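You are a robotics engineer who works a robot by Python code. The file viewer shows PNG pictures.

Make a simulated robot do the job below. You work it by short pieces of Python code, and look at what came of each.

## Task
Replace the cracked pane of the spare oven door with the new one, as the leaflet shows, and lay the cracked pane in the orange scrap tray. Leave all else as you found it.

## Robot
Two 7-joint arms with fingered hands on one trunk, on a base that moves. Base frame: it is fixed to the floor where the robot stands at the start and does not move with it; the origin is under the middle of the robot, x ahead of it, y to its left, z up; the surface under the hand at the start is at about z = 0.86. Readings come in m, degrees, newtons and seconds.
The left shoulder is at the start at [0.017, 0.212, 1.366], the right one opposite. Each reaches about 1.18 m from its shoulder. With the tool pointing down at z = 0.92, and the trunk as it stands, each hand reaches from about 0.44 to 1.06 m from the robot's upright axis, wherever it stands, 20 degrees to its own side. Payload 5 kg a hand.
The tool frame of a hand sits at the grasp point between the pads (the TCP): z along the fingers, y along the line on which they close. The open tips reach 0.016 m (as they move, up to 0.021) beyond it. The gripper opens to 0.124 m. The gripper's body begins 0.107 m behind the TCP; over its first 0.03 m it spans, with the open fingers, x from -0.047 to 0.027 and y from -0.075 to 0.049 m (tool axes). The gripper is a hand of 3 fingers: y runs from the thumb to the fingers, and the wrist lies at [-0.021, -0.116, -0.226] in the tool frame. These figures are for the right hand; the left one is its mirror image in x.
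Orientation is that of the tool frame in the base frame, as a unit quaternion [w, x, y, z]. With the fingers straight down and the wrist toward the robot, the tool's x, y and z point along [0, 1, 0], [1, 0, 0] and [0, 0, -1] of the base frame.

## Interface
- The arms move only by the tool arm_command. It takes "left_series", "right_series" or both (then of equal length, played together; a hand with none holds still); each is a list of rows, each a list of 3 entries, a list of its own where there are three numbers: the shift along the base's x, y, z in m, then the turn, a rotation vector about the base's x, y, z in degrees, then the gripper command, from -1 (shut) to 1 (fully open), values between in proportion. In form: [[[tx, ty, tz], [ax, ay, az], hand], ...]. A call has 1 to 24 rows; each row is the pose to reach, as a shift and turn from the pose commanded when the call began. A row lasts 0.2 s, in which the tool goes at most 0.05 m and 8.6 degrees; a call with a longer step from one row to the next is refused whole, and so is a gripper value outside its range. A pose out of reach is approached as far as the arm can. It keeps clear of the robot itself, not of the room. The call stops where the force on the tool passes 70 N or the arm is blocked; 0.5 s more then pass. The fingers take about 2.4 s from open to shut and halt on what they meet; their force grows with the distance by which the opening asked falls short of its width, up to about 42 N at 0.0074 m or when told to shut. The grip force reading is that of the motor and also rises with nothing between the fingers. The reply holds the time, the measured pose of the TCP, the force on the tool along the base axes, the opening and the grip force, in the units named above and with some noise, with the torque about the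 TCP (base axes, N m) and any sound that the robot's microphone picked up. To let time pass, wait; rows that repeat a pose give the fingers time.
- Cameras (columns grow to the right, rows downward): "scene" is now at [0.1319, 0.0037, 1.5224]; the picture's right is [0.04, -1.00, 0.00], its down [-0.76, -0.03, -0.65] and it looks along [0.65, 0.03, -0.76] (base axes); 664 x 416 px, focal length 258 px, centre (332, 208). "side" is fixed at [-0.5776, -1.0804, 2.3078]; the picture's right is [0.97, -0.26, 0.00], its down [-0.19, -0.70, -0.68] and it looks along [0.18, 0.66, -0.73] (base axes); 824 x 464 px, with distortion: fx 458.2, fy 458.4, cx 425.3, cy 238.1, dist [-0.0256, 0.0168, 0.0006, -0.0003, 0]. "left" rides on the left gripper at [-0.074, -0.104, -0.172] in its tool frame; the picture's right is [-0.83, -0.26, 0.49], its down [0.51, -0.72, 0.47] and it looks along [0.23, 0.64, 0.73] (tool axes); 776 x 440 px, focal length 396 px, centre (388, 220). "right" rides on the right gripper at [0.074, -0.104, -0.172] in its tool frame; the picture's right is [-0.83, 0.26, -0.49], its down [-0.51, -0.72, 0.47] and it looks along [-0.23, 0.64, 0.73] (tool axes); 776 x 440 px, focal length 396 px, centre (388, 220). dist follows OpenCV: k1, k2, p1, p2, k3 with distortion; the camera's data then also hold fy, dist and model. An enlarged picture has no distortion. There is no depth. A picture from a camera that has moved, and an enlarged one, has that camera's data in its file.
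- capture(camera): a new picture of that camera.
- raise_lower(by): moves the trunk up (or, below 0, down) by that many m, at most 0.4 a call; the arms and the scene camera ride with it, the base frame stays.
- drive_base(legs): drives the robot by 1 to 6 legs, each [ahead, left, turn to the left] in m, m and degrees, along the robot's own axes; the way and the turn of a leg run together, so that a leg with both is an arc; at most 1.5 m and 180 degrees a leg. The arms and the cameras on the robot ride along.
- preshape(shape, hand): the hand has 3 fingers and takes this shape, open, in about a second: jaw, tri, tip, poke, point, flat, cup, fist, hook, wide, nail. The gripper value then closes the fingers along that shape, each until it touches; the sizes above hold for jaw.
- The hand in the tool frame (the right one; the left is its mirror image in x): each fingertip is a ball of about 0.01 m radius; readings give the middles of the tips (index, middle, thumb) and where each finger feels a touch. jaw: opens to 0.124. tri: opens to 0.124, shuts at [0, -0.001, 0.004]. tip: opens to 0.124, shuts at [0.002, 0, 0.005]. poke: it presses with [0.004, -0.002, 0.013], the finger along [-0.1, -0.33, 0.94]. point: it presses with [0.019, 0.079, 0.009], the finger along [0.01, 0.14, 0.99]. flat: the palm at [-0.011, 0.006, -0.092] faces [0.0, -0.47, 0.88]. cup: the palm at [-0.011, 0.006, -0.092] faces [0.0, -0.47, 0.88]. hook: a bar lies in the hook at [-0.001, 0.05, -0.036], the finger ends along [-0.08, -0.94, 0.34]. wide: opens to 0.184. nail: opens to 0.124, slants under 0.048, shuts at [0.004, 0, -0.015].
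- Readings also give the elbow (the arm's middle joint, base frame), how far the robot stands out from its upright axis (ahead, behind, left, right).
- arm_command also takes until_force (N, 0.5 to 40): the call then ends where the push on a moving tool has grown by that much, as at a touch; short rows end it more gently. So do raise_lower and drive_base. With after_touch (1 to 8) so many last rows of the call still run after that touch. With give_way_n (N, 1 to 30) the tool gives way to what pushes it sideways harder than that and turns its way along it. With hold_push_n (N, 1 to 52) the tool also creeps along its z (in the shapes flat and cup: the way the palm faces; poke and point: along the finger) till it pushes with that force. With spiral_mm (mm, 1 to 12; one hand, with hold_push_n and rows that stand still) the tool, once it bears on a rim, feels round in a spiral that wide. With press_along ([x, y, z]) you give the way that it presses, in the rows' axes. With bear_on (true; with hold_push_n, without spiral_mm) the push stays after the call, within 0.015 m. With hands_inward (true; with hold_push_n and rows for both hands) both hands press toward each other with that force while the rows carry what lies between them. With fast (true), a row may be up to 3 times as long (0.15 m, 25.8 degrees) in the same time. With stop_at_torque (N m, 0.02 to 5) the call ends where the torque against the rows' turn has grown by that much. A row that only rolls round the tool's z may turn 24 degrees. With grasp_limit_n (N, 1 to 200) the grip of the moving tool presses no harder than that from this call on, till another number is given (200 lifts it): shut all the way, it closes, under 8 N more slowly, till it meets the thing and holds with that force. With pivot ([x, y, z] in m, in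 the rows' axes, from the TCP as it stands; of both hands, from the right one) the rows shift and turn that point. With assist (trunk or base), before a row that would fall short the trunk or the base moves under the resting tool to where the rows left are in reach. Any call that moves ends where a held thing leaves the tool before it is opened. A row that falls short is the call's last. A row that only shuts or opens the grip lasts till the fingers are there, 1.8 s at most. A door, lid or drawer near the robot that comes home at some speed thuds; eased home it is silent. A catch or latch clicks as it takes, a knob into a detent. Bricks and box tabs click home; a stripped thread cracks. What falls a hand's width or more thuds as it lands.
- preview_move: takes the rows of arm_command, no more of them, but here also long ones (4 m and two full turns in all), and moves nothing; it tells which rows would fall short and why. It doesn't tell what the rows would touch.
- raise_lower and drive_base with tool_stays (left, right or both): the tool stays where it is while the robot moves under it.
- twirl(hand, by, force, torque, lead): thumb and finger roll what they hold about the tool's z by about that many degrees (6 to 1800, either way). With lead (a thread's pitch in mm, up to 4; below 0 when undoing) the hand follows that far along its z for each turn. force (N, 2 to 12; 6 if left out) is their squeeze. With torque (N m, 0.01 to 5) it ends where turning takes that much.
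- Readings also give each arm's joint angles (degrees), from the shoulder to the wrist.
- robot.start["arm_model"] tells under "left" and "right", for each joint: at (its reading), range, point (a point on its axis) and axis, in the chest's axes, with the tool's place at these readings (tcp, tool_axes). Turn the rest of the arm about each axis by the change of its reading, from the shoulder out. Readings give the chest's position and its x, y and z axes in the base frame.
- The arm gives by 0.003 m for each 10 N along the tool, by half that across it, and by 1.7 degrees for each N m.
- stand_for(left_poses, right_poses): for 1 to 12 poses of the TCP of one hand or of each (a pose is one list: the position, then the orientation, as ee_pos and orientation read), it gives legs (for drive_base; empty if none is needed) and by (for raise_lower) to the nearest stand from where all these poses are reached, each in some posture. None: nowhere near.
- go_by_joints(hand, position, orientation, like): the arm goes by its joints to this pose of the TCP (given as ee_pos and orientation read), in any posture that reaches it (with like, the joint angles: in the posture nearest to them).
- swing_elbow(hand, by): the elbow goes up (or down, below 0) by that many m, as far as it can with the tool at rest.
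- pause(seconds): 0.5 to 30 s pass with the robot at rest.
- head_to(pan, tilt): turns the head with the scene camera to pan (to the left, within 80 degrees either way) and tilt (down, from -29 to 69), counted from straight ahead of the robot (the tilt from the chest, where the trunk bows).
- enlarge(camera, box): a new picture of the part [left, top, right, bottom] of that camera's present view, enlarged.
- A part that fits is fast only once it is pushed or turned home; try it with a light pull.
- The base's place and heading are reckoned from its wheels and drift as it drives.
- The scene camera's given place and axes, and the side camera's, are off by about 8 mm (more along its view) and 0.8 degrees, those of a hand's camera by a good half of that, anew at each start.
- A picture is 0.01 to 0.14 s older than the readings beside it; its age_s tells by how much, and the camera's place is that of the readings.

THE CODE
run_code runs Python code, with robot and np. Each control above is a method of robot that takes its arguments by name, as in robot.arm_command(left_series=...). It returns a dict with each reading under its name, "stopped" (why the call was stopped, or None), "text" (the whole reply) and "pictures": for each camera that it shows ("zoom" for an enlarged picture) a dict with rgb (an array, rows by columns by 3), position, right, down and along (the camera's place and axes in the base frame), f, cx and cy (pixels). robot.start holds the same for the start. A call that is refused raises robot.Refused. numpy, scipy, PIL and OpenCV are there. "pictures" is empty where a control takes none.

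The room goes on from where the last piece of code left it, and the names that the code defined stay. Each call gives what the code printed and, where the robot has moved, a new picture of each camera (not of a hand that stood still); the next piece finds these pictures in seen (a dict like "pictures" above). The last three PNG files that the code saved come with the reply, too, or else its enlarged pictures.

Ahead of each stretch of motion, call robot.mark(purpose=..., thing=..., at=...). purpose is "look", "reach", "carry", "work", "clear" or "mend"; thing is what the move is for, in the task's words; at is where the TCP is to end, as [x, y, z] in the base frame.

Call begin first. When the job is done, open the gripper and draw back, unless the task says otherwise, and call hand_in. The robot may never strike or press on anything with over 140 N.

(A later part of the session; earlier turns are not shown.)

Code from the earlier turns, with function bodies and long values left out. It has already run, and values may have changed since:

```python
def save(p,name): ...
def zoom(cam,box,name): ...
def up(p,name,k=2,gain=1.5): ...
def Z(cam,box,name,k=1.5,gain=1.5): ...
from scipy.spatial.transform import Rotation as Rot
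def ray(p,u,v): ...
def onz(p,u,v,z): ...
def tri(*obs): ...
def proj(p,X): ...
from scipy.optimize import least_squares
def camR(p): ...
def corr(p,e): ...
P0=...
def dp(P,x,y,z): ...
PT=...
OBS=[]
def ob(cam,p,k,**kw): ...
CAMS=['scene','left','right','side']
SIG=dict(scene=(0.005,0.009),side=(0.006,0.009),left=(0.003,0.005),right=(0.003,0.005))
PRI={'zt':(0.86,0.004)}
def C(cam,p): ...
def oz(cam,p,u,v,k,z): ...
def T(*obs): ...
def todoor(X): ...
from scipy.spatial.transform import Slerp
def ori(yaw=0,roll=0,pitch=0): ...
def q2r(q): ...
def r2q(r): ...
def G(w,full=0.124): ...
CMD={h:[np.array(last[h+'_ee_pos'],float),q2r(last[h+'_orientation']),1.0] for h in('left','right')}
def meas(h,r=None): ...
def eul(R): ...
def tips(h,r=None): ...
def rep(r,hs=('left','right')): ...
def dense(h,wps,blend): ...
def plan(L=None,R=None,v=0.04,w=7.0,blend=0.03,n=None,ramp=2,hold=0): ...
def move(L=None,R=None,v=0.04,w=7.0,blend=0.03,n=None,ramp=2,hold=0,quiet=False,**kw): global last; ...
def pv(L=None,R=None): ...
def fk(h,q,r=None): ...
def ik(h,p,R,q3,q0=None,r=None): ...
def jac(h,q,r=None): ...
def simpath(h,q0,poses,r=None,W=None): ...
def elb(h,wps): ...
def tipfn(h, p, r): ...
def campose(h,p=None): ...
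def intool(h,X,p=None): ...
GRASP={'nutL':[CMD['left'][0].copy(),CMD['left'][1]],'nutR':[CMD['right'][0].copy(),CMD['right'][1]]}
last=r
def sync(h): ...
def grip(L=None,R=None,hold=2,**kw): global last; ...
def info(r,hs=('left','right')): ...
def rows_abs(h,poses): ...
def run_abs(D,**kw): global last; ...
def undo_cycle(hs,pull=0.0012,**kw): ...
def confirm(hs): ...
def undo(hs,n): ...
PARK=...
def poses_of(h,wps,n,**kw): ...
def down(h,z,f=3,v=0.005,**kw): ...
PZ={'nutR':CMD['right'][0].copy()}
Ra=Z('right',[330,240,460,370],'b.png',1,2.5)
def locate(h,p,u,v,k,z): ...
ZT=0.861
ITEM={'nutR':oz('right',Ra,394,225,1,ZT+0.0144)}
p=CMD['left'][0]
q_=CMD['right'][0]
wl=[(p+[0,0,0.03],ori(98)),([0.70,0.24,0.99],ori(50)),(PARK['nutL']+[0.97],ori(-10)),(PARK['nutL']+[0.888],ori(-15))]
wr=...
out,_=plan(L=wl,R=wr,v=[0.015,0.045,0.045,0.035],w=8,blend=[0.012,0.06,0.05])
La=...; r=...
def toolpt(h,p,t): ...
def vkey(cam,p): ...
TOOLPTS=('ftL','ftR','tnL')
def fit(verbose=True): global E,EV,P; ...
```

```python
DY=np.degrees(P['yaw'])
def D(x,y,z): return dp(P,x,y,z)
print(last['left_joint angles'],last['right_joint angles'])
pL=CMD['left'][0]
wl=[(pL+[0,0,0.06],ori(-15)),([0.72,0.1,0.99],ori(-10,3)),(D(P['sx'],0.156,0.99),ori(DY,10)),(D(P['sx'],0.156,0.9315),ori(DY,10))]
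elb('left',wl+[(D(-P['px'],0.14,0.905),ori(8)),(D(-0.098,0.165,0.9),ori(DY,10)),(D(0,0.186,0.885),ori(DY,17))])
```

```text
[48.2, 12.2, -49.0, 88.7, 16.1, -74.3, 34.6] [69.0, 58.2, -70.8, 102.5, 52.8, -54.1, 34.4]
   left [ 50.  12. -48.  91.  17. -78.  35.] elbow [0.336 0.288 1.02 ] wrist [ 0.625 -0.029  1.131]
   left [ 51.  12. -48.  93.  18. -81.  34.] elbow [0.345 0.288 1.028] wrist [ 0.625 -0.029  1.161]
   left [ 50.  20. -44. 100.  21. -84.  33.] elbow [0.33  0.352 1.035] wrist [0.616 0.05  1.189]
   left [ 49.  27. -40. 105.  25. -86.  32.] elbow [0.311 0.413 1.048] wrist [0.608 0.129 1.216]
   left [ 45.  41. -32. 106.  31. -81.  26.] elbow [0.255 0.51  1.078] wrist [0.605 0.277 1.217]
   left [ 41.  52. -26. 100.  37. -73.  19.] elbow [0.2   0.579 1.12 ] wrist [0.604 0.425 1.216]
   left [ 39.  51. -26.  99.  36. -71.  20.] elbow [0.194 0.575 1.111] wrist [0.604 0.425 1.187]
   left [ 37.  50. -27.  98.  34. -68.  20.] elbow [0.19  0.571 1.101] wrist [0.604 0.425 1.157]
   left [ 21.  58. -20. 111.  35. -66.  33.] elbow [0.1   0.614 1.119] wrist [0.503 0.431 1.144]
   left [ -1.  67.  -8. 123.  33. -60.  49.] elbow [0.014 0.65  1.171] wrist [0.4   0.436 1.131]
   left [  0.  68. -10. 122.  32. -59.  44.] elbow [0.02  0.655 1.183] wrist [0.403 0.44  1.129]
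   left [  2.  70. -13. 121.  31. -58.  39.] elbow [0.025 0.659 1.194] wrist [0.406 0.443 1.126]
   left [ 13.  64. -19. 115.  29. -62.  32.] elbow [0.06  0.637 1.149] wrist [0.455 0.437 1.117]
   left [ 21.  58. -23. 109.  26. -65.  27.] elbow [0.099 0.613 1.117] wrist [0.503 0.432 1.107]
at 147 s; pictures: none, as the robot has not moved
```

```python
def simall(h,q,p0,r0,wps,r):
    out=[]
    for nm,p1,r1 in wps:
        S=Slerp([0,1],Rot.concatenate([r0,r1])); p1=np.array(p1,float)
        o=simpath(h,q,[(p0+(p1-p0)*t,S(t)) for t in np.linspace(0,1,7)[1:]],r); q,pts=o[-1]; p0,r0=p1,r1
        print('  ',nm.ljust(8),q.round(0),'elbow',pts[3].round(2),'wrist',pts[5].round(2))
for dy in (-0.16,-0.22):
  rr=dict(last); rr['chest position']=np.array(last['chest position'])+[0,dy,0]
  for q3 in (-10,):
    print('shift',dy,q3)
    p0=np.array([0.73,-0.08,0.95]); q,pts,c=ik('left',p0,ori(-15),q3,r=rr); print(q.round(0),pts[3])
    simall('left',q,p0,ori(-15),[('handle',D(P['sx'],.156,.93),ori(DY,10)),('nut0',D(P['sx'],.14,.945),ori(-5)),('nut1',D(P['sx'],.14,.945),ori(100)),('nut0',D(P['sx'],.14,.945),ori(-5)),('cap',D(-.1,.14,.9),ori(10)),('strip',D(-.098,.165,.9),ori(DY,10)),('up',D(-.098,.165,.98),ori(DY,10)),('park',[.5,.04,.88],ori(DY,10)),('pane',D(0,.186,.885),ori(DY,17)),('new',[.87,.063,.885],ori(0,17))],rr)
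  print('right')
  p0,r0=meas('right')
  simall('right',last['right_joint angles'],p0+[0,dy,0],r0,[('stay',p0,r0),('handle',D(P['sx'],-.156,.93),ori(DY)),('nut1',D(P['sx'],-.14,.945),ori(100)),('nut0',D(P['sx'],-.14,.945),ori(-5)),('cap',D(-.1,-.14,.9),ori(10)),('park',[.5,-.29,.88],ori(DY)),('pane',D(0,-.186,.885),ori(DY)),('new',[.87,-.31,.885],ori(0))],rr)
```

```text
shift -0.16 -10
[ 35.   0. -10. 101.   7. -88.  -2.] [0.2499 0.0471 0.9502]
   handle   [ 33.  28.  15.  85.  25. -77. -23.] elbow [0.21 0.29 1.  ] wrist [0.6  0.43 1.16]
   nut0     [ 36.  28.  18.  82.  33. -82. -25.] elbow [0.23 0.29 1.01] wrist [0.61 0.45 1.17]
   nut1     [  48.   10.   19.   75.  -41. -102.   65.] elbow [0.33 0.15 1.02] wrist [0.72 0.3  1.17]
   nut0     [ 36.  28.  19.  82.  33. -82. -25.] elbow [0.23 0.29 1.01] wrist [0.61 0.45 1.17]
   cap      [ 10.  22.  34. 109.  30. -84. -14.] elbow [0.05 0.25 0.93] wrist [0.4  0.43 1.13]
   strip    [  8.  26.  32. 107.  33. -80. -26.] elbow [0.03 0.28 0.95] wrist [0.41 0.44 1.13]
   up       [ 11.  30.  33. 112.  35. -89. -22.] elbow [0.06 0.31 0.97] wrist [0.41 0.44 1.21]
   park     [  4.   4.  -6. 130.  -8. -87.  -0.] elbow [0.   0.09 0.89] wrist [0.38 0.03 1.11]
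   pane     [ 17.  31.  20.  96.  25. -72. -23.] elbow [0.1  0.31 0.97] wrist [0.5  0.43 1.11]
   new      [ 46.   3. -10.  72. -11. -73.   3.] elbow [0.33 0.08 1.  ] wrist [0.75 0.02 1.11]
right
   stay     [ 70.  44. -72. 104.  42. -64.  47.] elbow [ 0.34 -0.68  1.2 ] wrist [ 0.61 -0.33  1.19]
   handle   [ 71.  -4. -78.  74.  23. -84.  76.] elbow [ 0.43 -0.3   1.15] wrist [0.59 0.11 1.16]
   nut1     [ 79.  -4. -78.  51.  95. -63. -54.] elbow [ 0.46 -0.3   1.21] wrist [0.75 0.03 1.17]
   nut0     [ 81.  -5. -91.  71.  35. -82.  87.] elbow [ 0.46 -0.29  1.22] wrist [0.59 0.13 1.17]
   cap      [ 76.  -1. -98.  98.  28. -87.  94.] elbow [ 0.45 -0.33  1.17] wrist [0.4  0.11 1.13]
   park     [  77.   52. -105.  130.   19.  -76.   96.] elbow [ 0.31 -0.72  1.23] wrist [ 0.38 -0.31  1.11]
   pane     [ 77.   2. -97.  89.  30. -86.  96.] elbow [ 0.46 -0.35  1.18] wrist [0.49 0.08 1.11]
   new      [ 83.  32. -95.  73.  47. -49.  59.] elbow [ 0.42 -0.59  1.24] wrist [ 0.75 -0.33  1.11]
shift -0.22 -10
[ 35.   8. -10. 101.  15. -88.  -1.] [0.2489 0.0535 0.9541]
   handle   [ 34.  35.  13.  78.  31. -73. -25.] elbow [0.21 0.27 1.03] wrist [0.6  0.43 1.16]
   nut0     [ 37.  35.  16.  75.  40. -78. -27.] elbow [0.22 0.27 1.04] wrist [0.61 0.45 1.17]
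   nut1     [  49.   18.   15.   70.  -33. -101.   68.] elbow [0.33 0.15 1.04] wrist [0.72 0.3  1.17]
   nut0     [ 37.  36.  15.  75.  41. -78. -26.] elbow [0.22 0.28 1.04] wrist [0.61 0.45 1.17]
   cap      [  8.  30.  34. 102.  37. -79. -12.] elbow [0.03 0.25 0.97] wrist [0.4  0.43 1.13]
   strip    [  6.  35.  31. 101.  40. -75. -25.] elbow [0.02 0.28 0.99] wrist [0.41 0.44 1.13]
   up       [  8.  39.  33. 105.  43. -82. -22.] elbow [0.03 0.31 1.01] wrist [0.41 0.44 1.21]
   park     [  3.  14.  -3. 130.   2. -86.   4.] elbow [-0.    0.11  0.9 ] wrist [0.38 0.03 1.11]
   pane     [ 16.  39.  18.  89.  33. -66. -23.] elbow [0.09 0.3  1.01] wrist [0.5  0.43 1.11]
   new      [ 47.  11. -12.  73.  -3. -72.   3.] elbow [0.33 0.07 1.01] wrist [0.75 0.02 1.11]
right
   stay     [ 71.  38. -73. 103.  40. -68.  51.] elbow [ 0.37 -0.7   1.19] wrist [ 0.61 -0.33  1.19]
   handle   [ 72. -11. -79.  64.  22. -82.  76.] elbow [ 0.43 -0.3   1.16] wrist [0.59 0.11 1.16]
   nut1     [ 79. -13. -75.  39.  92. -64. -57.] elbow [ 0.45 -0.29  1.21] wrist [0.75 0.03 1.17]
   nut0     [ 81. -13. -91.  61.  35. -80.  86.] elbow [ 0.45 -0.28  1.22] wrist [0.59 0.13 1.17]
   cap      [ 76.  -8. -98.  89.  29. -86.  93.] elbow [ 0.44 -0.33  1.18] wrist [0.4  0.11 1.13]
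   park     [  77.   43. -104.  128.   20.  -82.   99.] elbow [ 0.35 -0.73  1.22] wrist [ 0.38 -0.31  1.11]
   pane     [ 77.  -5. -97.  81.  31. -85.  96.] elbow [ 0.45 -0.35  1.18] wrist [0.49 0.08 1.11]
   new      [ 83.  27. -94.  71.  45. -52.  62.] elbow [ 0.44 -0.61  1.24] wrist [ 0.75 -0.33  1.11]
at 147 s; pictures: none, as the robot has not moved
```

```python
robot.mark(purpose='clear',thing='left knurled nut',at=[0.7325,-0.08,0.965])
r=move(L=[(pL+[0,0,0.09],ori(-15))],v=0.03,quiet=True); info(r,['left'])
robot.mark(purpose='reach',thing='handle of the oven door (side step for elbow room)',at=CMD['left'][0].tolist())
r=robot.drive_base(legs=[[0,-0.18,0]],tool_stays='both'); last=r; info(r); print(r['text'])
```

```text
STOPPED stopped in row 2 (left hand): the held thing left the tool; the commanded pose is now the measured one
  left [ 0.7335 -0.0809  0.8795] [-15.12  -0.2   -0.27] F [0.8, -0.4, -0.2] T [0.02, 0.04, -0.02] w 0.0436 gf 0.1 idx [-0.0014  0.032   0.0052] th [-0.0004 -0.033   0.0035] elb [0.33 0.28 1.01]
   > stopped in row 2 (left hand): the held thing left the tool; the commanded pose is now the measured one
  left [ 0.734  -0.0842  0.8792] [-15.14  -0.23  -0.27] F [0.2, -0.6, 0.6] T [-0.01, 0.0, -0.02] w 0.0439 gf 0.0 idx [-0.0013  0.031   0.0049] th [-0.0004 -0.033   0.0035] elb [0.28 0.23 1.02]
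  right [ 0.7191 -0.2841  0.9673] [14.85 -0.28 -0.11] F [0.5, 0.4, -0.3] T [0.03, 0.04, 0.01] w 0.0468 gf 0.1 idx [0.0007 0.0317 0.0043] th [ 0.0003 -0.033   0.0029] elb [ 0.35 -0.69  1.19]
clock: 152.7
left_ee_pos: [0.7334, -0.0846, 0.8791]
left_orientation: [0.001, 0.794, 0.608, 0.0]
left_force: [0.2, -0.6, 0.6]
left_wrist_torque: [-0.01, 0.0, -0.02]
left_grip_width: 0.0439
left_gripper_force: 0.0
left_shape: tip
left_fingertips: [[-0.0013, 0.031, 0.0049], [0.0121, -0.0052, -0.0569], [-0.0004, -0.033, 0.0035]]
left_joint angles: [44.1, 28.3, -41.8, 96.4, 27.2, -70.2, 26.9]
left_elbow: [0.2833, 0.2334, 1.0239]
right_ee_pos: [0.719, -0.2837, 0.9678]
right_orientation: [0.002, 0.609, 0.793, -0.001]
right_force: [0.5, 0.4, -0.3]
right_wrist_torque: [0.03, 0.04, 0.01]
right_grip_width: 0.0468
right_gripper_force: 0.1
right_shape: tip
right_fingertips: [[0.0007, 0.0317, 0.0043], [-0.0128, -0.0041, -0.0579], [0.0003, -0.033, 0.0029]]
right_joint angles: [70.5, 42.1, -72.7, 103.9, 41.4, -65.8, 48.5]
right_elbow: [0.3485, -0.6926, 1.1884]
trunk travel left (down, up): [-0.551, 0.013]
robot x, y, heading: [0.0033, -0.1825, -0.0]
stands out: [0.792, 0.26, 0.512, 0.596]
chest position: [-0.0035, -0.1811, 1.3711]
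chest axes: [[0.9852, -0.0023, -0.1716], [0.0024, 1.0, 0.0005], [0.1716, -0.0009, 0.9852]]
head pan, tilt: [2.5, 49.5]
stops so far: 1
at 153 s; pictures: scene, right, left, side
```

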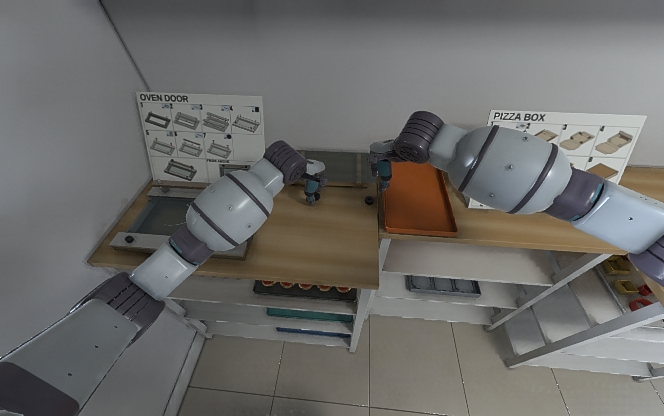

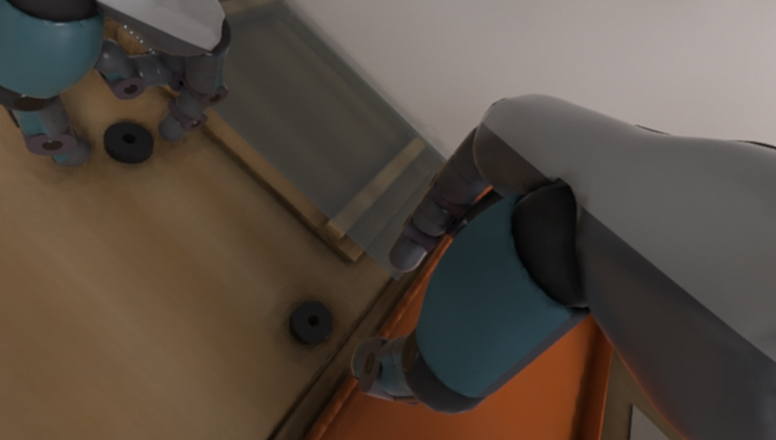

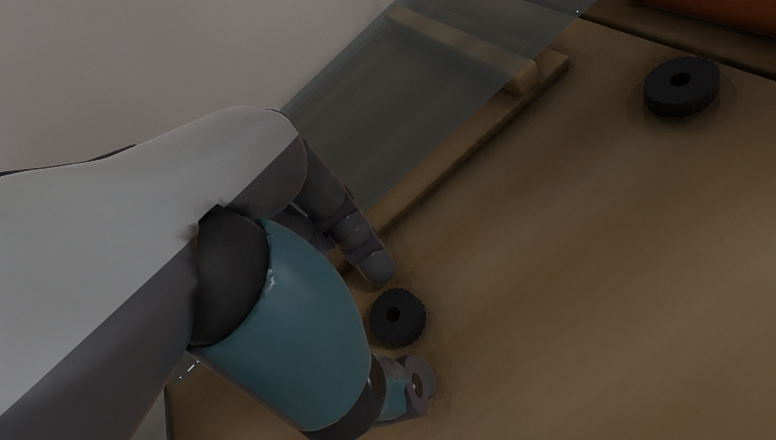

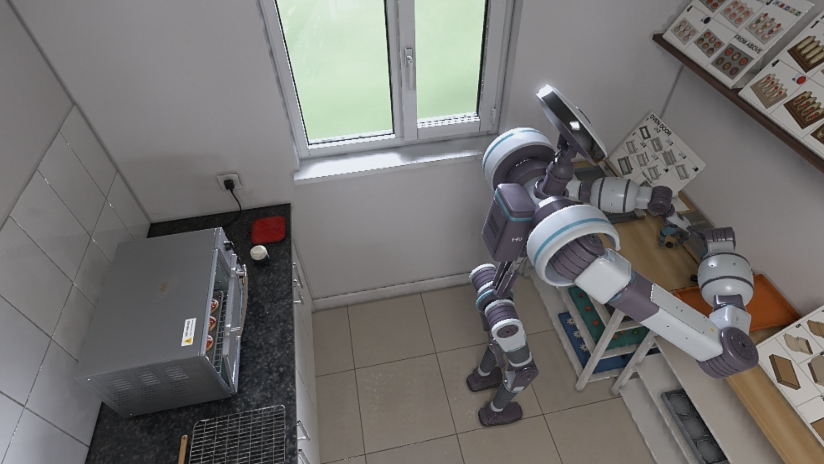

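```python
def resync(h):
    CMD[h][0]=(meas(h)[0]+campose(h)[0])/2; CMD[h][1]=campose(h)[1]
resync('left');resync('right')
print('nutL',oz('left',seen['left'],392,314,1,0.8744),oz('right',seen['right'],129,138,1,0.8744),'nutR',oz('left',seen['left'],680,79,1,0.8744),oz('right',seen['right'],313,321,1,0.8744))
Sa=Z('scene',[100,175,215,260],'b.png',2,1.5)
pc=C('scene',Sa)
for n in ('capL','fNL','fFL','bNL','nutL','tNL'): print(n,proj(pc,PT[n](P))*2)
print(Sa['position'],Sa['along'])
```

```text
nutL [ 0.7363 -0.0857  0.8744] [ 0.735  -0.087   0.8744] nutR [ 0.7257 -0.2669  0.8744] [ 0.7237 -0.267   0.8744]
capL [364.465  627.4421]
fNL [173.1388 691.9727]
fFL [269.1435 565.6445]
bNL [545.6989 201.7378]
nutL [658.4232  46.5074]
tNL [237.8051 743.6924]
[ 0.1306 -0.1787  1.5242] [ 0.6485  0.0274 -0.7607]
at 153 s; pictures: b.png
```

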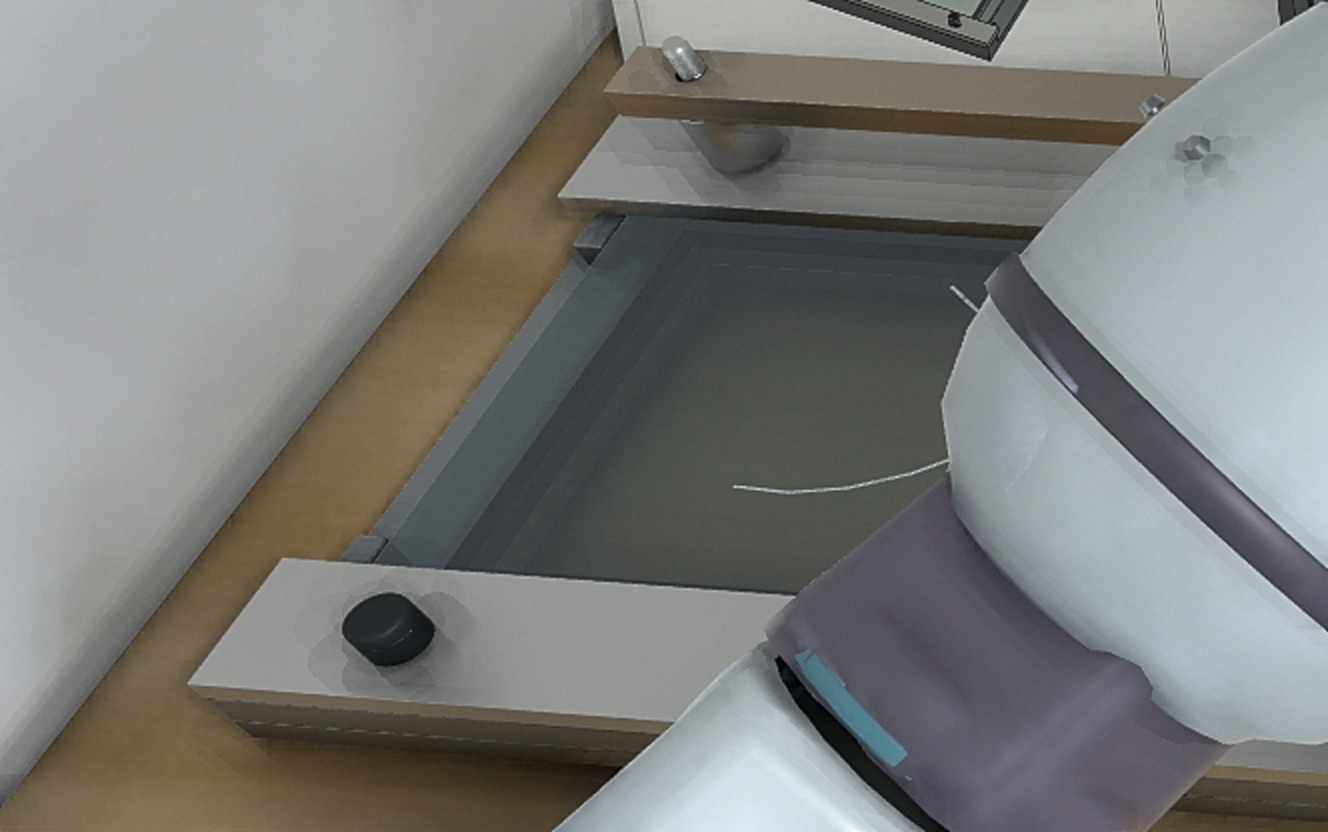

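```python
old=[];new=[]
for n,(u,v) in dict(fNL=(188,684),fFL=(282,558),bNL=(558,196),capL=(379,620),nutL=(672,42),tipA=(733,487),tipB=(950,286),tNL=(253,736)).items():
    X=PT[n](P); Y=oz('scene',Sa,u,v,2,X[2]); old.append(X[:2]); new.append(Y[:2]); print(n,((Y-X)*1000).round(1))
old+=[[.7321,-.0805],[.7323,-.0824],[.7236,-.2619],[.7234,-.2631]]*2; new+=[[.7363,-.0857],[.735,-.087],[.7257,-.2669],[.7237,-.267]]*2
old=np.array(old);new=np.array(new)
def rig(x,X):
    c,s=np.cos(x[2]),np.sin(x[2]); X=np.atleast_2d(X); return np.c_[c*X[:,0]-s*X[:,1]+x[0],s*X[:,0]+c*X[:,1]+x[1]]
s=least_squares(lambda x:(rig(x,old)-new).ravel(),[0,0,0]); ODO=s.x; print(ODO,np.degrees(ODO[2]),(s.fun*1000).round(1))
Pold=dict(P); P['cx'],P['cy']=rig(ODO,[P['cx'],P['cy']])[0]; P['yaw']+=ODO[2]; DY=np.degrees(P['yaw'])
def N(X): return np.r_[rig(ODO,np.array(X[:2]))[0],X[2:]]
ITEM={'nutL':np.array([.7358,-.0862,.8744]),'nutR':np.array([.7247,-.267,.8744])}
for k in PARK: PARK[k]=N(PARK[k]).round(4).tolist()
def C(cam,p):
    pc=corr(p,E[cam])
    if cam=='side':
        Rz=Rot.from_euler('z',ODO[2]); pc['position']=N(pc['position'])
        for k in('right','down','along'): pc[k]=Rz.apply(pc[k])
    return pc
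print(P['cx'],P['cy'],DY,PARK)
p0=CMD['left'][0]
for q3 in (-41,-20,-10,0): 
    q,pts,c=ik('left',p0+[0,0,0.08],ori(-15),q3); print(q.round(0),pts[3])
```

```text
fNL [ 2.9 -2.7  0. ]
fFL [ 2.9 -2.2  0. ]
bNL [ 2.8 -2.8  0. ]
capL [ 2.7 -2.8  0. ]
nutL [ 2.3 -3.5 -0. ]
tipA [ 2.2 -2.7 -0. ]
tipB [ 2.8 -2.5 -0. ]
tNL [ 2.8 -3.   0. ]
[ 0.0023 -0.0026 -0.0017] -0.09471516897261228 [ 0.2 -0.7  0.2 -1.3  0.2 -1.   0.3 -0.7  0.7 -0.3  0.6 -0.9  0.  -1.3  0.3 -0.4 -2.1  1.4 -0.6  0.8 -0.3  1.2  1.5  0.1 -2.1  1.4 -0.6  0.8 -0.3  1.2  1.5
  0.1]
0.6158348781049643 0.2833499233883105 -2.519654010391386 {'nutL': [0.7331, -0.0838], 'nutR': [0.7248, -0.2638], 'spL': [0.7352, -0.0338], 'spR': [0.7269, -0.2138], 'capL': [0.7373, 0.0161], 'capR': [0.729, -0.1638]}
[ 49.  29. -41. 101.  31. -78.  28.] [0.3082 0.2433 1.0516]
[ 39.  13. -20. 101.  18. -86.   9.] [0.2721 0.125  0.9728]
[ 36.   3. -10. 101.  10. -89.  -2.] [0.2579 0.0458 0.9533]
[ 35.  -8.   0. 101.   1. -90. -14.] [ 0.249  -0.0401  0.954 ]
at 153 s; pictures: none, as the robot has not moved
```

```python
class Stop(Exception): pass
def go(L=None,R=None,allow=False,**kw):
    r=move(L=L,R=R,quiet=True,**kw); info(r,[h for h,x in(('left',L),('right',R)) if x])
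    if r['stopped'] and not allow: raise Stop(r['stopped'])
    return r
robot.mark(purpose='clear',thing='left knurled nut',at=(p0+[0,0,0.08]).tolist())
r=go(L=[(p0+[0,0,0.08],ori(-15))],v=0.03)
robot.mark(purpose='reach',thing='handle of the oven door',at=D(P['sx'],-0.156,0.96).tolist())
r=robot.swing_elbow(hand='left',by=-0.09); last=r; info(r,['left']); print(r['left_joint angles'])
HG=0.156
wl=[([0.73,0.05,0.99],ori(-10,3)),(D(P['sx'],HG-0.03,0.995),ori(DY,10)),(D(P['sx'],HG,0.962),ori(DY,10))]
wr=[([0.715,-0.2,0.99],ori(10)),(D(P['sx'],-HG-0.03,0.995),ori(DY)),(D(P['sx'],-HG,0.962),ori(DY))]
elb('left',wl); elb('right',wr)
```

```text
left [ 0.7337 -0.0844  0.9582] [-15.22   0.09   0.16] F [-0.2, -0.3, 0.1] T [-0.01, -0.05, -0.03] w 0.0439 gf 0.1 idx [-0.0013  0.031   0.0049] th [-0.0004 -0.033   0.0035] elb [0.31 0.24 1.05]
  left [ 0.7341 -0.0831  0.9582] [-15.17   0.09   0.21] F [0.0, 0.0, -1.1] T [0.02, 0.0, -0.03] w 0.0439 gf 0.0 idx [-0.0013  0.031   0.0049] th [-0.0004 -0.033   0.0035] elb [0.27 0.09 0.96]
[37.4, 8.4, -15.5, 101.0, 14.2, -88.2, 4.5]
   left [ 37.  12. -12. 103.  16. -90.   3.] elbow [0.261 0.125 0.965] wrist [0.622 0.023 1.201]
   left [ 37.  16.  -8. 104.  18. -91.   2.] elbow [0.257 0.16  0.972] wrist [0.618 0.08  1.216]
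   left [ 35.  26.   2. 100.  25. -87.  -6.] elbow [0.23  0.244 0.994] wrist [0.611 0.236 1.219]
   left [ 35.  35.   9.  89.  30. -81. -15.] elbow [0.214 0.31  1.031] wrist [0.606 0.392 1.221]
   left [ 34.  35.  10.  87.  31. -79. -17.] elbow [0.21  0.312 1.03 ] wrist [0.607 0.407 1.204]
   left [ 34.  36.  10.  84.  31. -77. -18.] elbow [0.208 0.313 1.03 ] wrist [0.607 0.422 1.188]
   right [ 71.  38. -73. 104.  39. -71.  53.] elbow [ 0.371 -0.661  1.186] wrist [ 0.608 -0.287  1.204]
   right [ 72.  33. -73. 104.  37. -75.  58.] elbow [ 0.391 -0.628  1.183] wrist [ 0.605 -0.241  1.216]
   right [ 74.  16. -75.  95.  31. -85.  69.] elbow [ 0.441 -0.494  1.169] wrist [ 0.598 -0.082  1.218]
   right [ 75.  -2. -77.  79.  27. -89.  76.] elbow [ 0.454 -0.342  1.177] wrist [0.592 0.077 1.221]
   right [ 75.  -4. -78.  76.  26. -88.  76.] elbow [ 0.449 -0.326  1.173] wrist [0.593 0.092 1.204]
   right [ 74.  -6. -78.  73.  25. -86.  77.] elbow [ 0.445 -0.31   1.168] wrist [0.594 0.107 1.188]
at 156 s; pictures: scene, left, side
```

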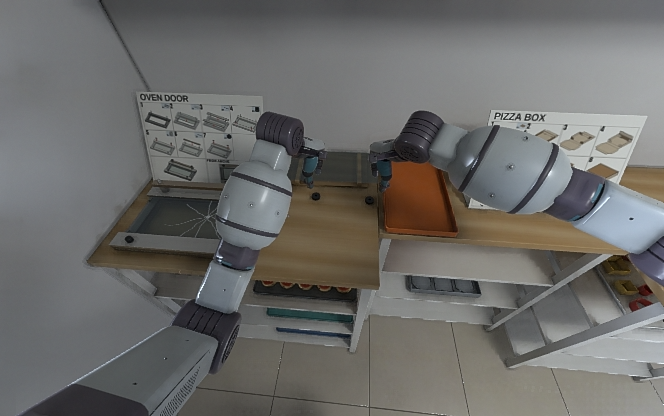

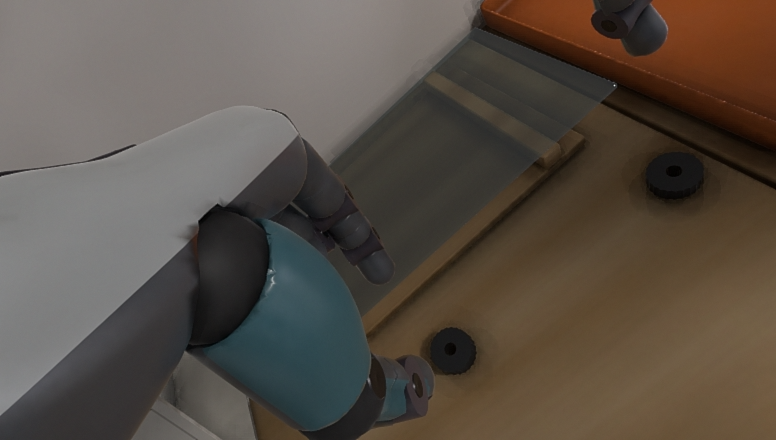

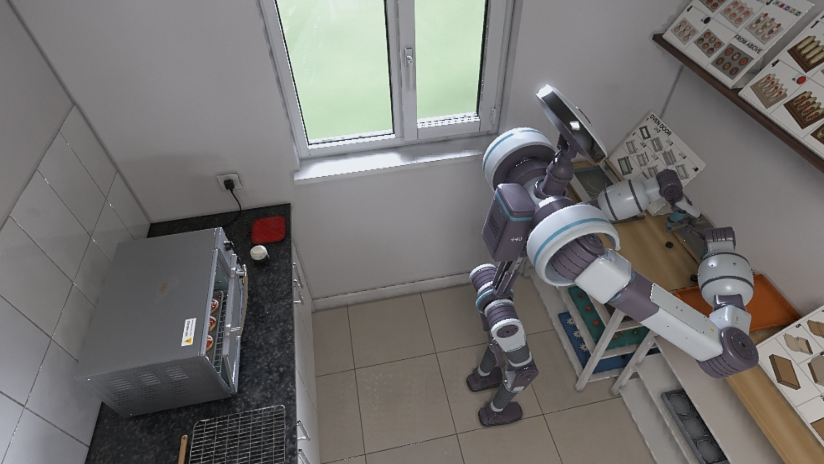

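```python
GAP1=robot.enlarge(camera='left',box=[420,0,700,190])['pictures']['zoom']
GAP2=robot.enlarge(camera='right',box=[290,110,480,350])['pictures']['zoom']
g=G(0.04)
wl=[w+(g,) for w in wl]; wr=[w+(g,) for w in wr]
r=go(L=wl,R=wr,v=[0.045,0.045,0.025],blend=[0.05,0.03]); print(r['stands out'])
La=Z('left',[340,230,560,440],'a.png',1.3,2)
Ra=Z('right',[220,230,440,440],'b.png',1.3,2)
```

```text
left [0.7237 0.4366 0.962 ] [-2.8   9.96  0.27] F [-0.4, 0.2, 0.3] T [0.01, 0.0, 0.0] w 0.0407 gf 0.0 idx [-0.0006  0.0301  0.0054] th [-0.0004 -0.0308  0.0038] elb [0.2  0.33 1.04]
  right [0.7107 0.1219 0.9622] [-2.56 -0.1  -0.01] F [0.1, 0.4, -0.2] T [-0.01, -0.01, 0.05] w 0.0395 gf 0.1 idx [0.0011 0.031  0.0059] th [-0.0003 -0.0312  0.0029] elb [ 0.46 -0.31  1.2 ]
[0.782, 0.26, 0.671, 0.284]
at 159 s; pictures: scene, right, left, side, a.png, b.png
```

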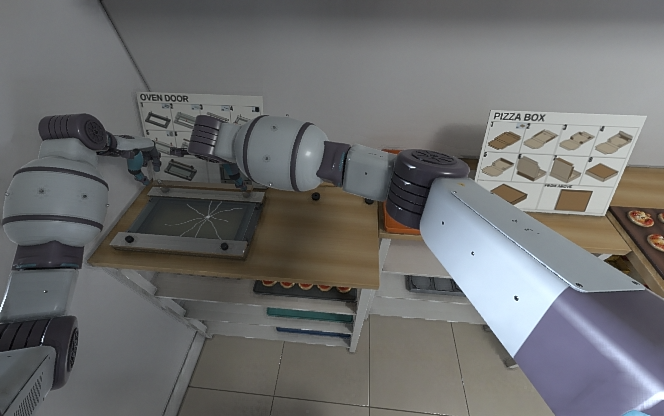

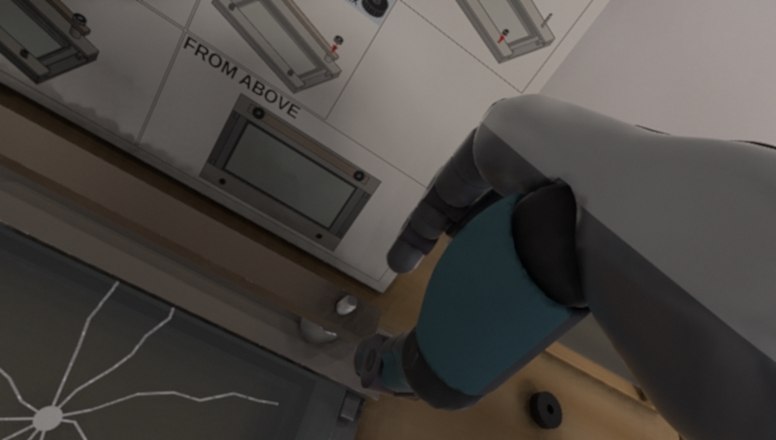

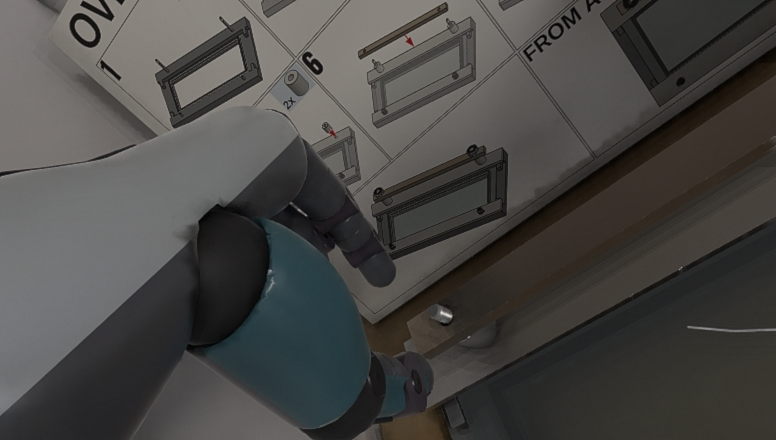

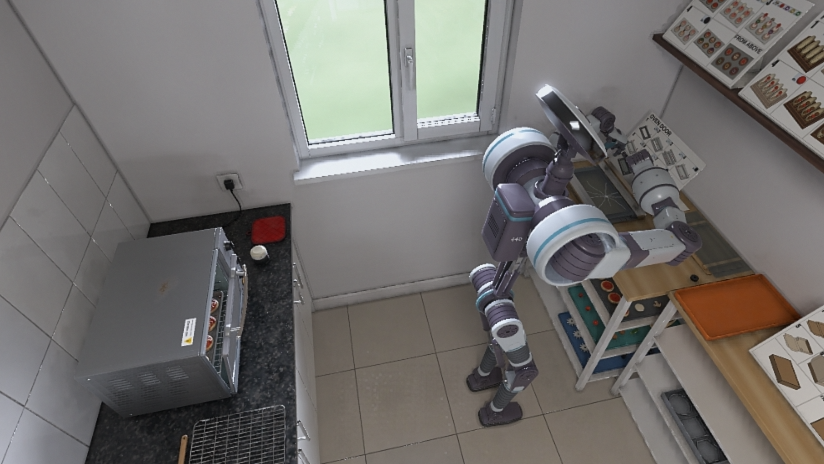

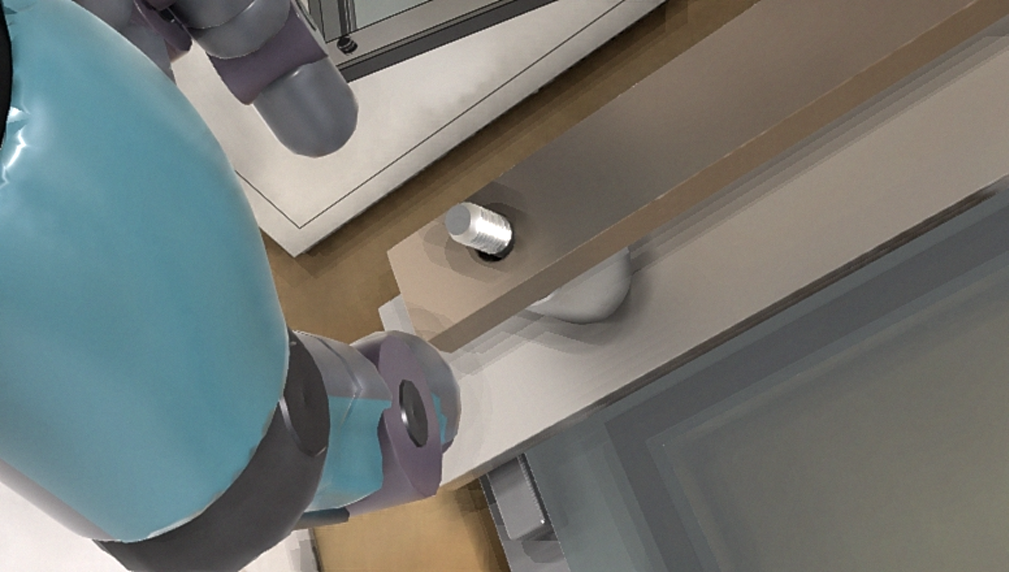

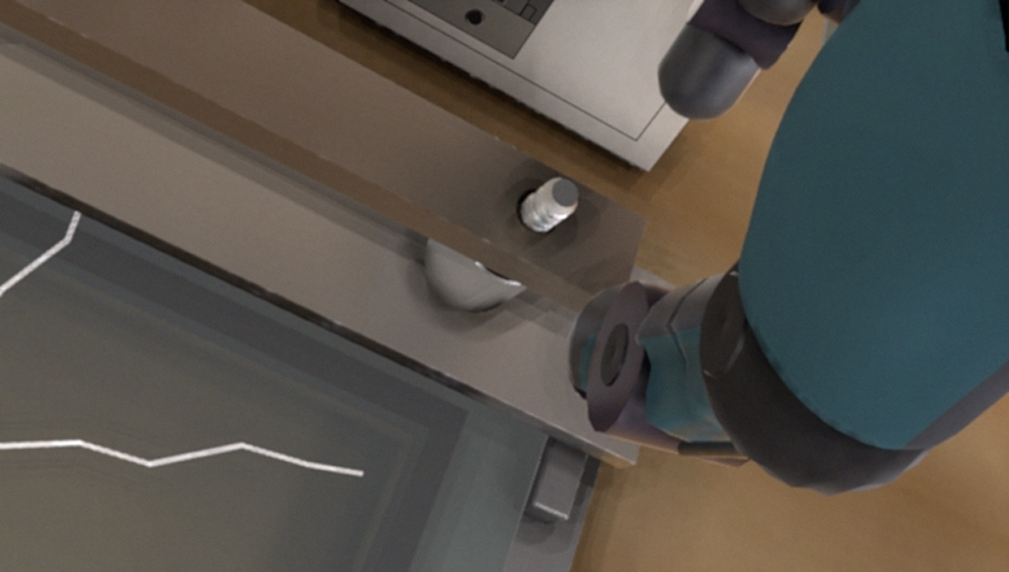

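```python
ZS=0.941
sL=oz('left',La,458,221,1.3,ZS); sR=oz('right',Ra,566,192,1.3,ZS)
print('studs',sL,sR,'model',PT['nutL'](P),PT['nutR'](P))
print('handle corners L',oz('left',La,387,252,1.3,.927),oz('left',La,428,340,1.3,.927),'R',oz('right',Ra,645,218,1.3,.927))
print('bias',campose('left')[0]-CMD['left'][0],meas('left')[0]-CMD['left'][0],campose('right')[0]-CMD['right'][0],meas('right')[0]-CMD['right'][0])
ey=np.array([-np.sin(P['yaw']),np.cos(P['yaw']),0]); ex=np.array([np.cos(P['yaw']),np.sin(P['yaw']),0])
def rel(h,X):
    # target for CMD such that the camera-seen point X is reached
    return np.asarray(X)-np.r_[(campose(h)[0]-CMD[h][0])[:2],0]
print(rel('left',sL+ey*0.0145),rel('right',sR-ey*0.0145),CMD['left'][0],CMD['right'][0])
```

```text
studs [0.7225 0.4217 0.941 ] [0.7103 0.1373 0.941 ] model [0.7232 0.4194 0.9413] [0.7108 0.1384 0.9413]
handle corners L [0.734  0.4469 0.927 ] [0.7122 0.4453 0.927 ] R [0.7204 0.113  0.927 ]
bias [-0.0002  0.0019 -0.    ] [-0.0001  0.0001  0.0008] [ 0.0005 -0.0011  0.0002] [0.0009 0.0003 0.001 ]
[0.7233 0.4343 0.941 ] [0.7091 0.1239 0.941 ] [0.7239 0.4347 0.962 ] [0.7102 0.123  0.962 ]
at 159 s; pictures: none, as the robot has not moved
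```

```python
robot.mark(purpose='reach',thing='handle of the oven door',at=[0.7097,0.1235,0.9315])
r=go(L=[([0.7233,0.4345,0.9315],None,G(0.034))],R=[([0.7097,0.1235,0.9315],None,G(0.034))],v=0.015)
r=grip(G(0.012),G(0.012),grasp_limit_n=15); info(r)
GRASP['handle']={h:[CMD[h][0].copy(),CMD[h][1]] for h in CMD}
HL0=Z('left',[340,230,560,440],'a.png',1.3,2)
HR0=Z('right',[220,230,440,440],'b.png',1.3,2)
```

```text
left [0.723  0.435  0.9316] [-2.94  9.99  0.32] F [0.1, -0.2, -0.3] T [0.03, -0.01, -0.01] w 0.0339 gf 0.0 idx [-0.0016  0.0259  0.0046] th [ 0.     -0.0271  0.0025] elb [0.19 0.32 1.03]
  right [0.7099 0.1237 0.9309] [-2.38  0.01 -0.01] F [0.5, -0.1, -0.1] T [-0.01, 0.01, -0.03] w 0.0348 gf 0.0 idx [0.0012 0.0258 0.005 ] th [-0.0007 -0.0276  0.0033] elb [ 0.45 -0.31  1.19]
  left [0.7228 0.4353 0.9315] [-2.88 10.    0.34] F [-0.65, 0.31, 0.17] T [0.05, 0.06, 0.03] w 0.0221 gf 14.4 idx [-0.0023  0.0178  0.0041] th [ 0.0004 -0.0193  0.0037] elb [0.19 0.32 1.03]
  right [0.7103 0.1238 0.9311] [-2.42  0.01 -0.06] F [-0.15, -0.15, -0.17] T [0.02, -0.02, -0.02] w 0.0202 gf 15.2 idx [0.0019 0.0172 0.0052] th [-0.0009 -0.0191  0.0028] elb [ 0.45 -0.31  1.19]
   > left_touch: [[-0.0019, 0.0112, 0.0037], -, [-0.0005, -0.0115, 0.0032]]
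   > right_touch: [[0.0018, 0.0109, 0.0049], -, [0.0, -0.0104, 0.0034]]
at 163 s; pictures: scene, right, left, side, a.png, b.png
```

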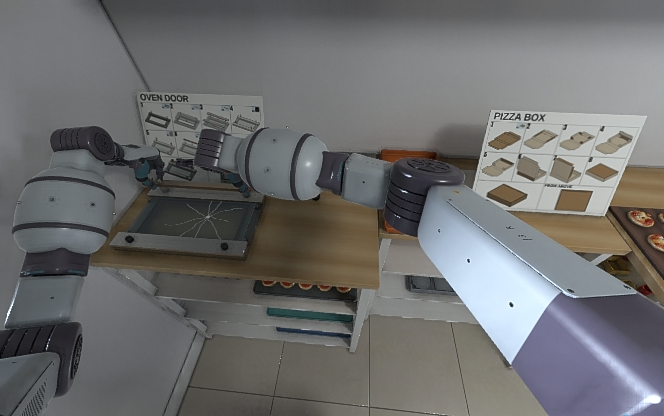

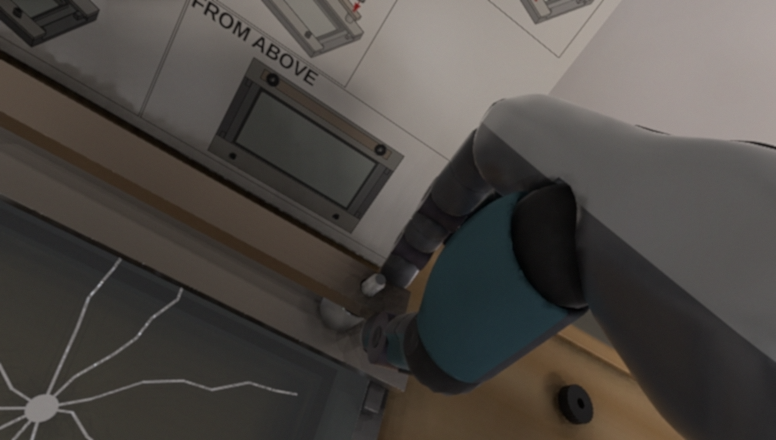

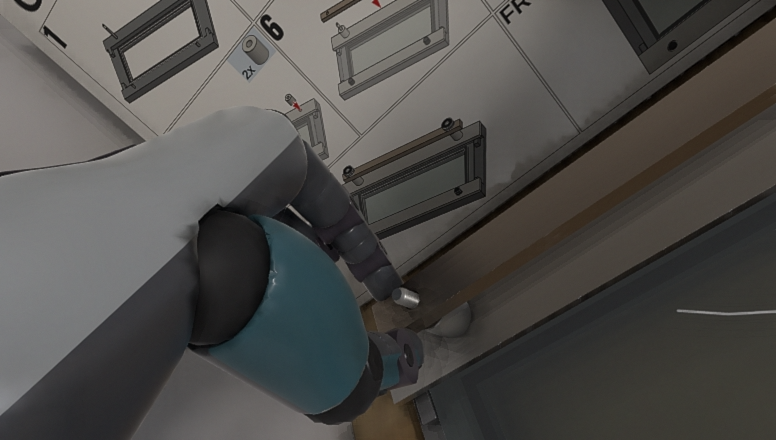

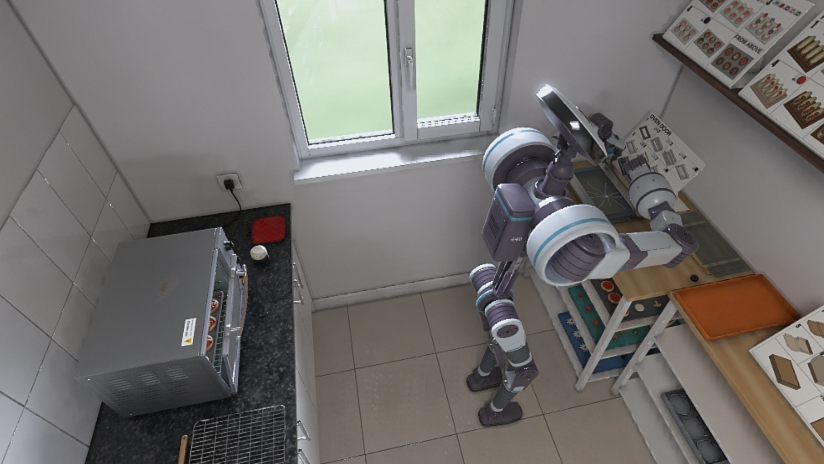

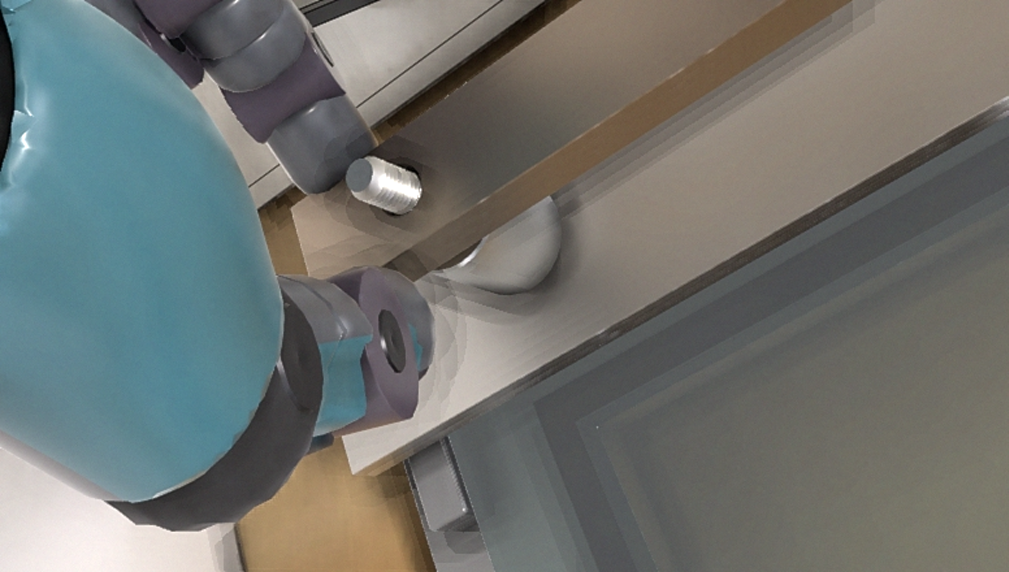

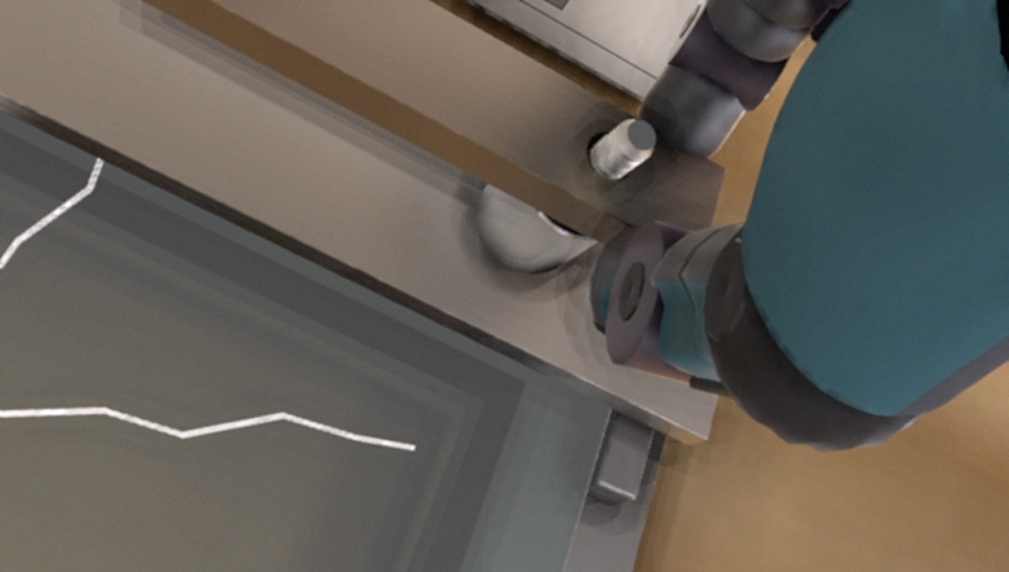

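```python
def both(wps,**kw):
    # wps: shifts from the present commanded poses, the same for both hands
    return go(L=[(CMD['left'][0]+np.array(w),) for w in wps],R=[(CMD['right'][0]+np.array(w),) for w in wps],**kw)
HP=np.array([0.657,-0.118])-D(P['sx'],0,0)[:2]
robot.mark(purpose='carry',thing='handle of the oven door',at=(CMD['right'][0]+np.r_[HP,-0.056]).tolist())
r=both([[0,0,0.04]],v=0.008)
HL1=Z('left',[340,230,560,440],'a.png',1.3,2)
HR1=Z('right',[220,230,440,440],'b.png',1.3,2)
```

```text
left [0.7229 0.4349 0.9703] [-2.89  9.9   0.3 ] F [0.0, -0.3, -0.3] T [-0.01, 0.04, 0.02] w 0.0216 gf 14.9 idx [-0.0023  0.0178  0.0041] th [ 0.0004 -0.0193  0.0037] elb [0.2  0.33 1.04]
  right [0.7089 0.1241 0.9711] [-2.52  0.05 -0.07] F [-0.9, -0.3, -1.5] T [0.01, -0.04, -0.04] w 0.0202 gf 15.0 idx [0.0019 0.0172 0.0052] th [-0.0009 -0.0191  0.0028] elb [ 0.46 -0.31  1.21]
   > left_touch: [[-0.0024, 0.0105, 0.0032], -, [-0.0002, -0.0107, 0.0032]]
   > right_touch: [[0.0022, 0.011, 0.0046], -, [-0.0004, -0.0117, 0.0026]]
at 164 s; pictures: scene, right, left, side, a.png, b.png
```

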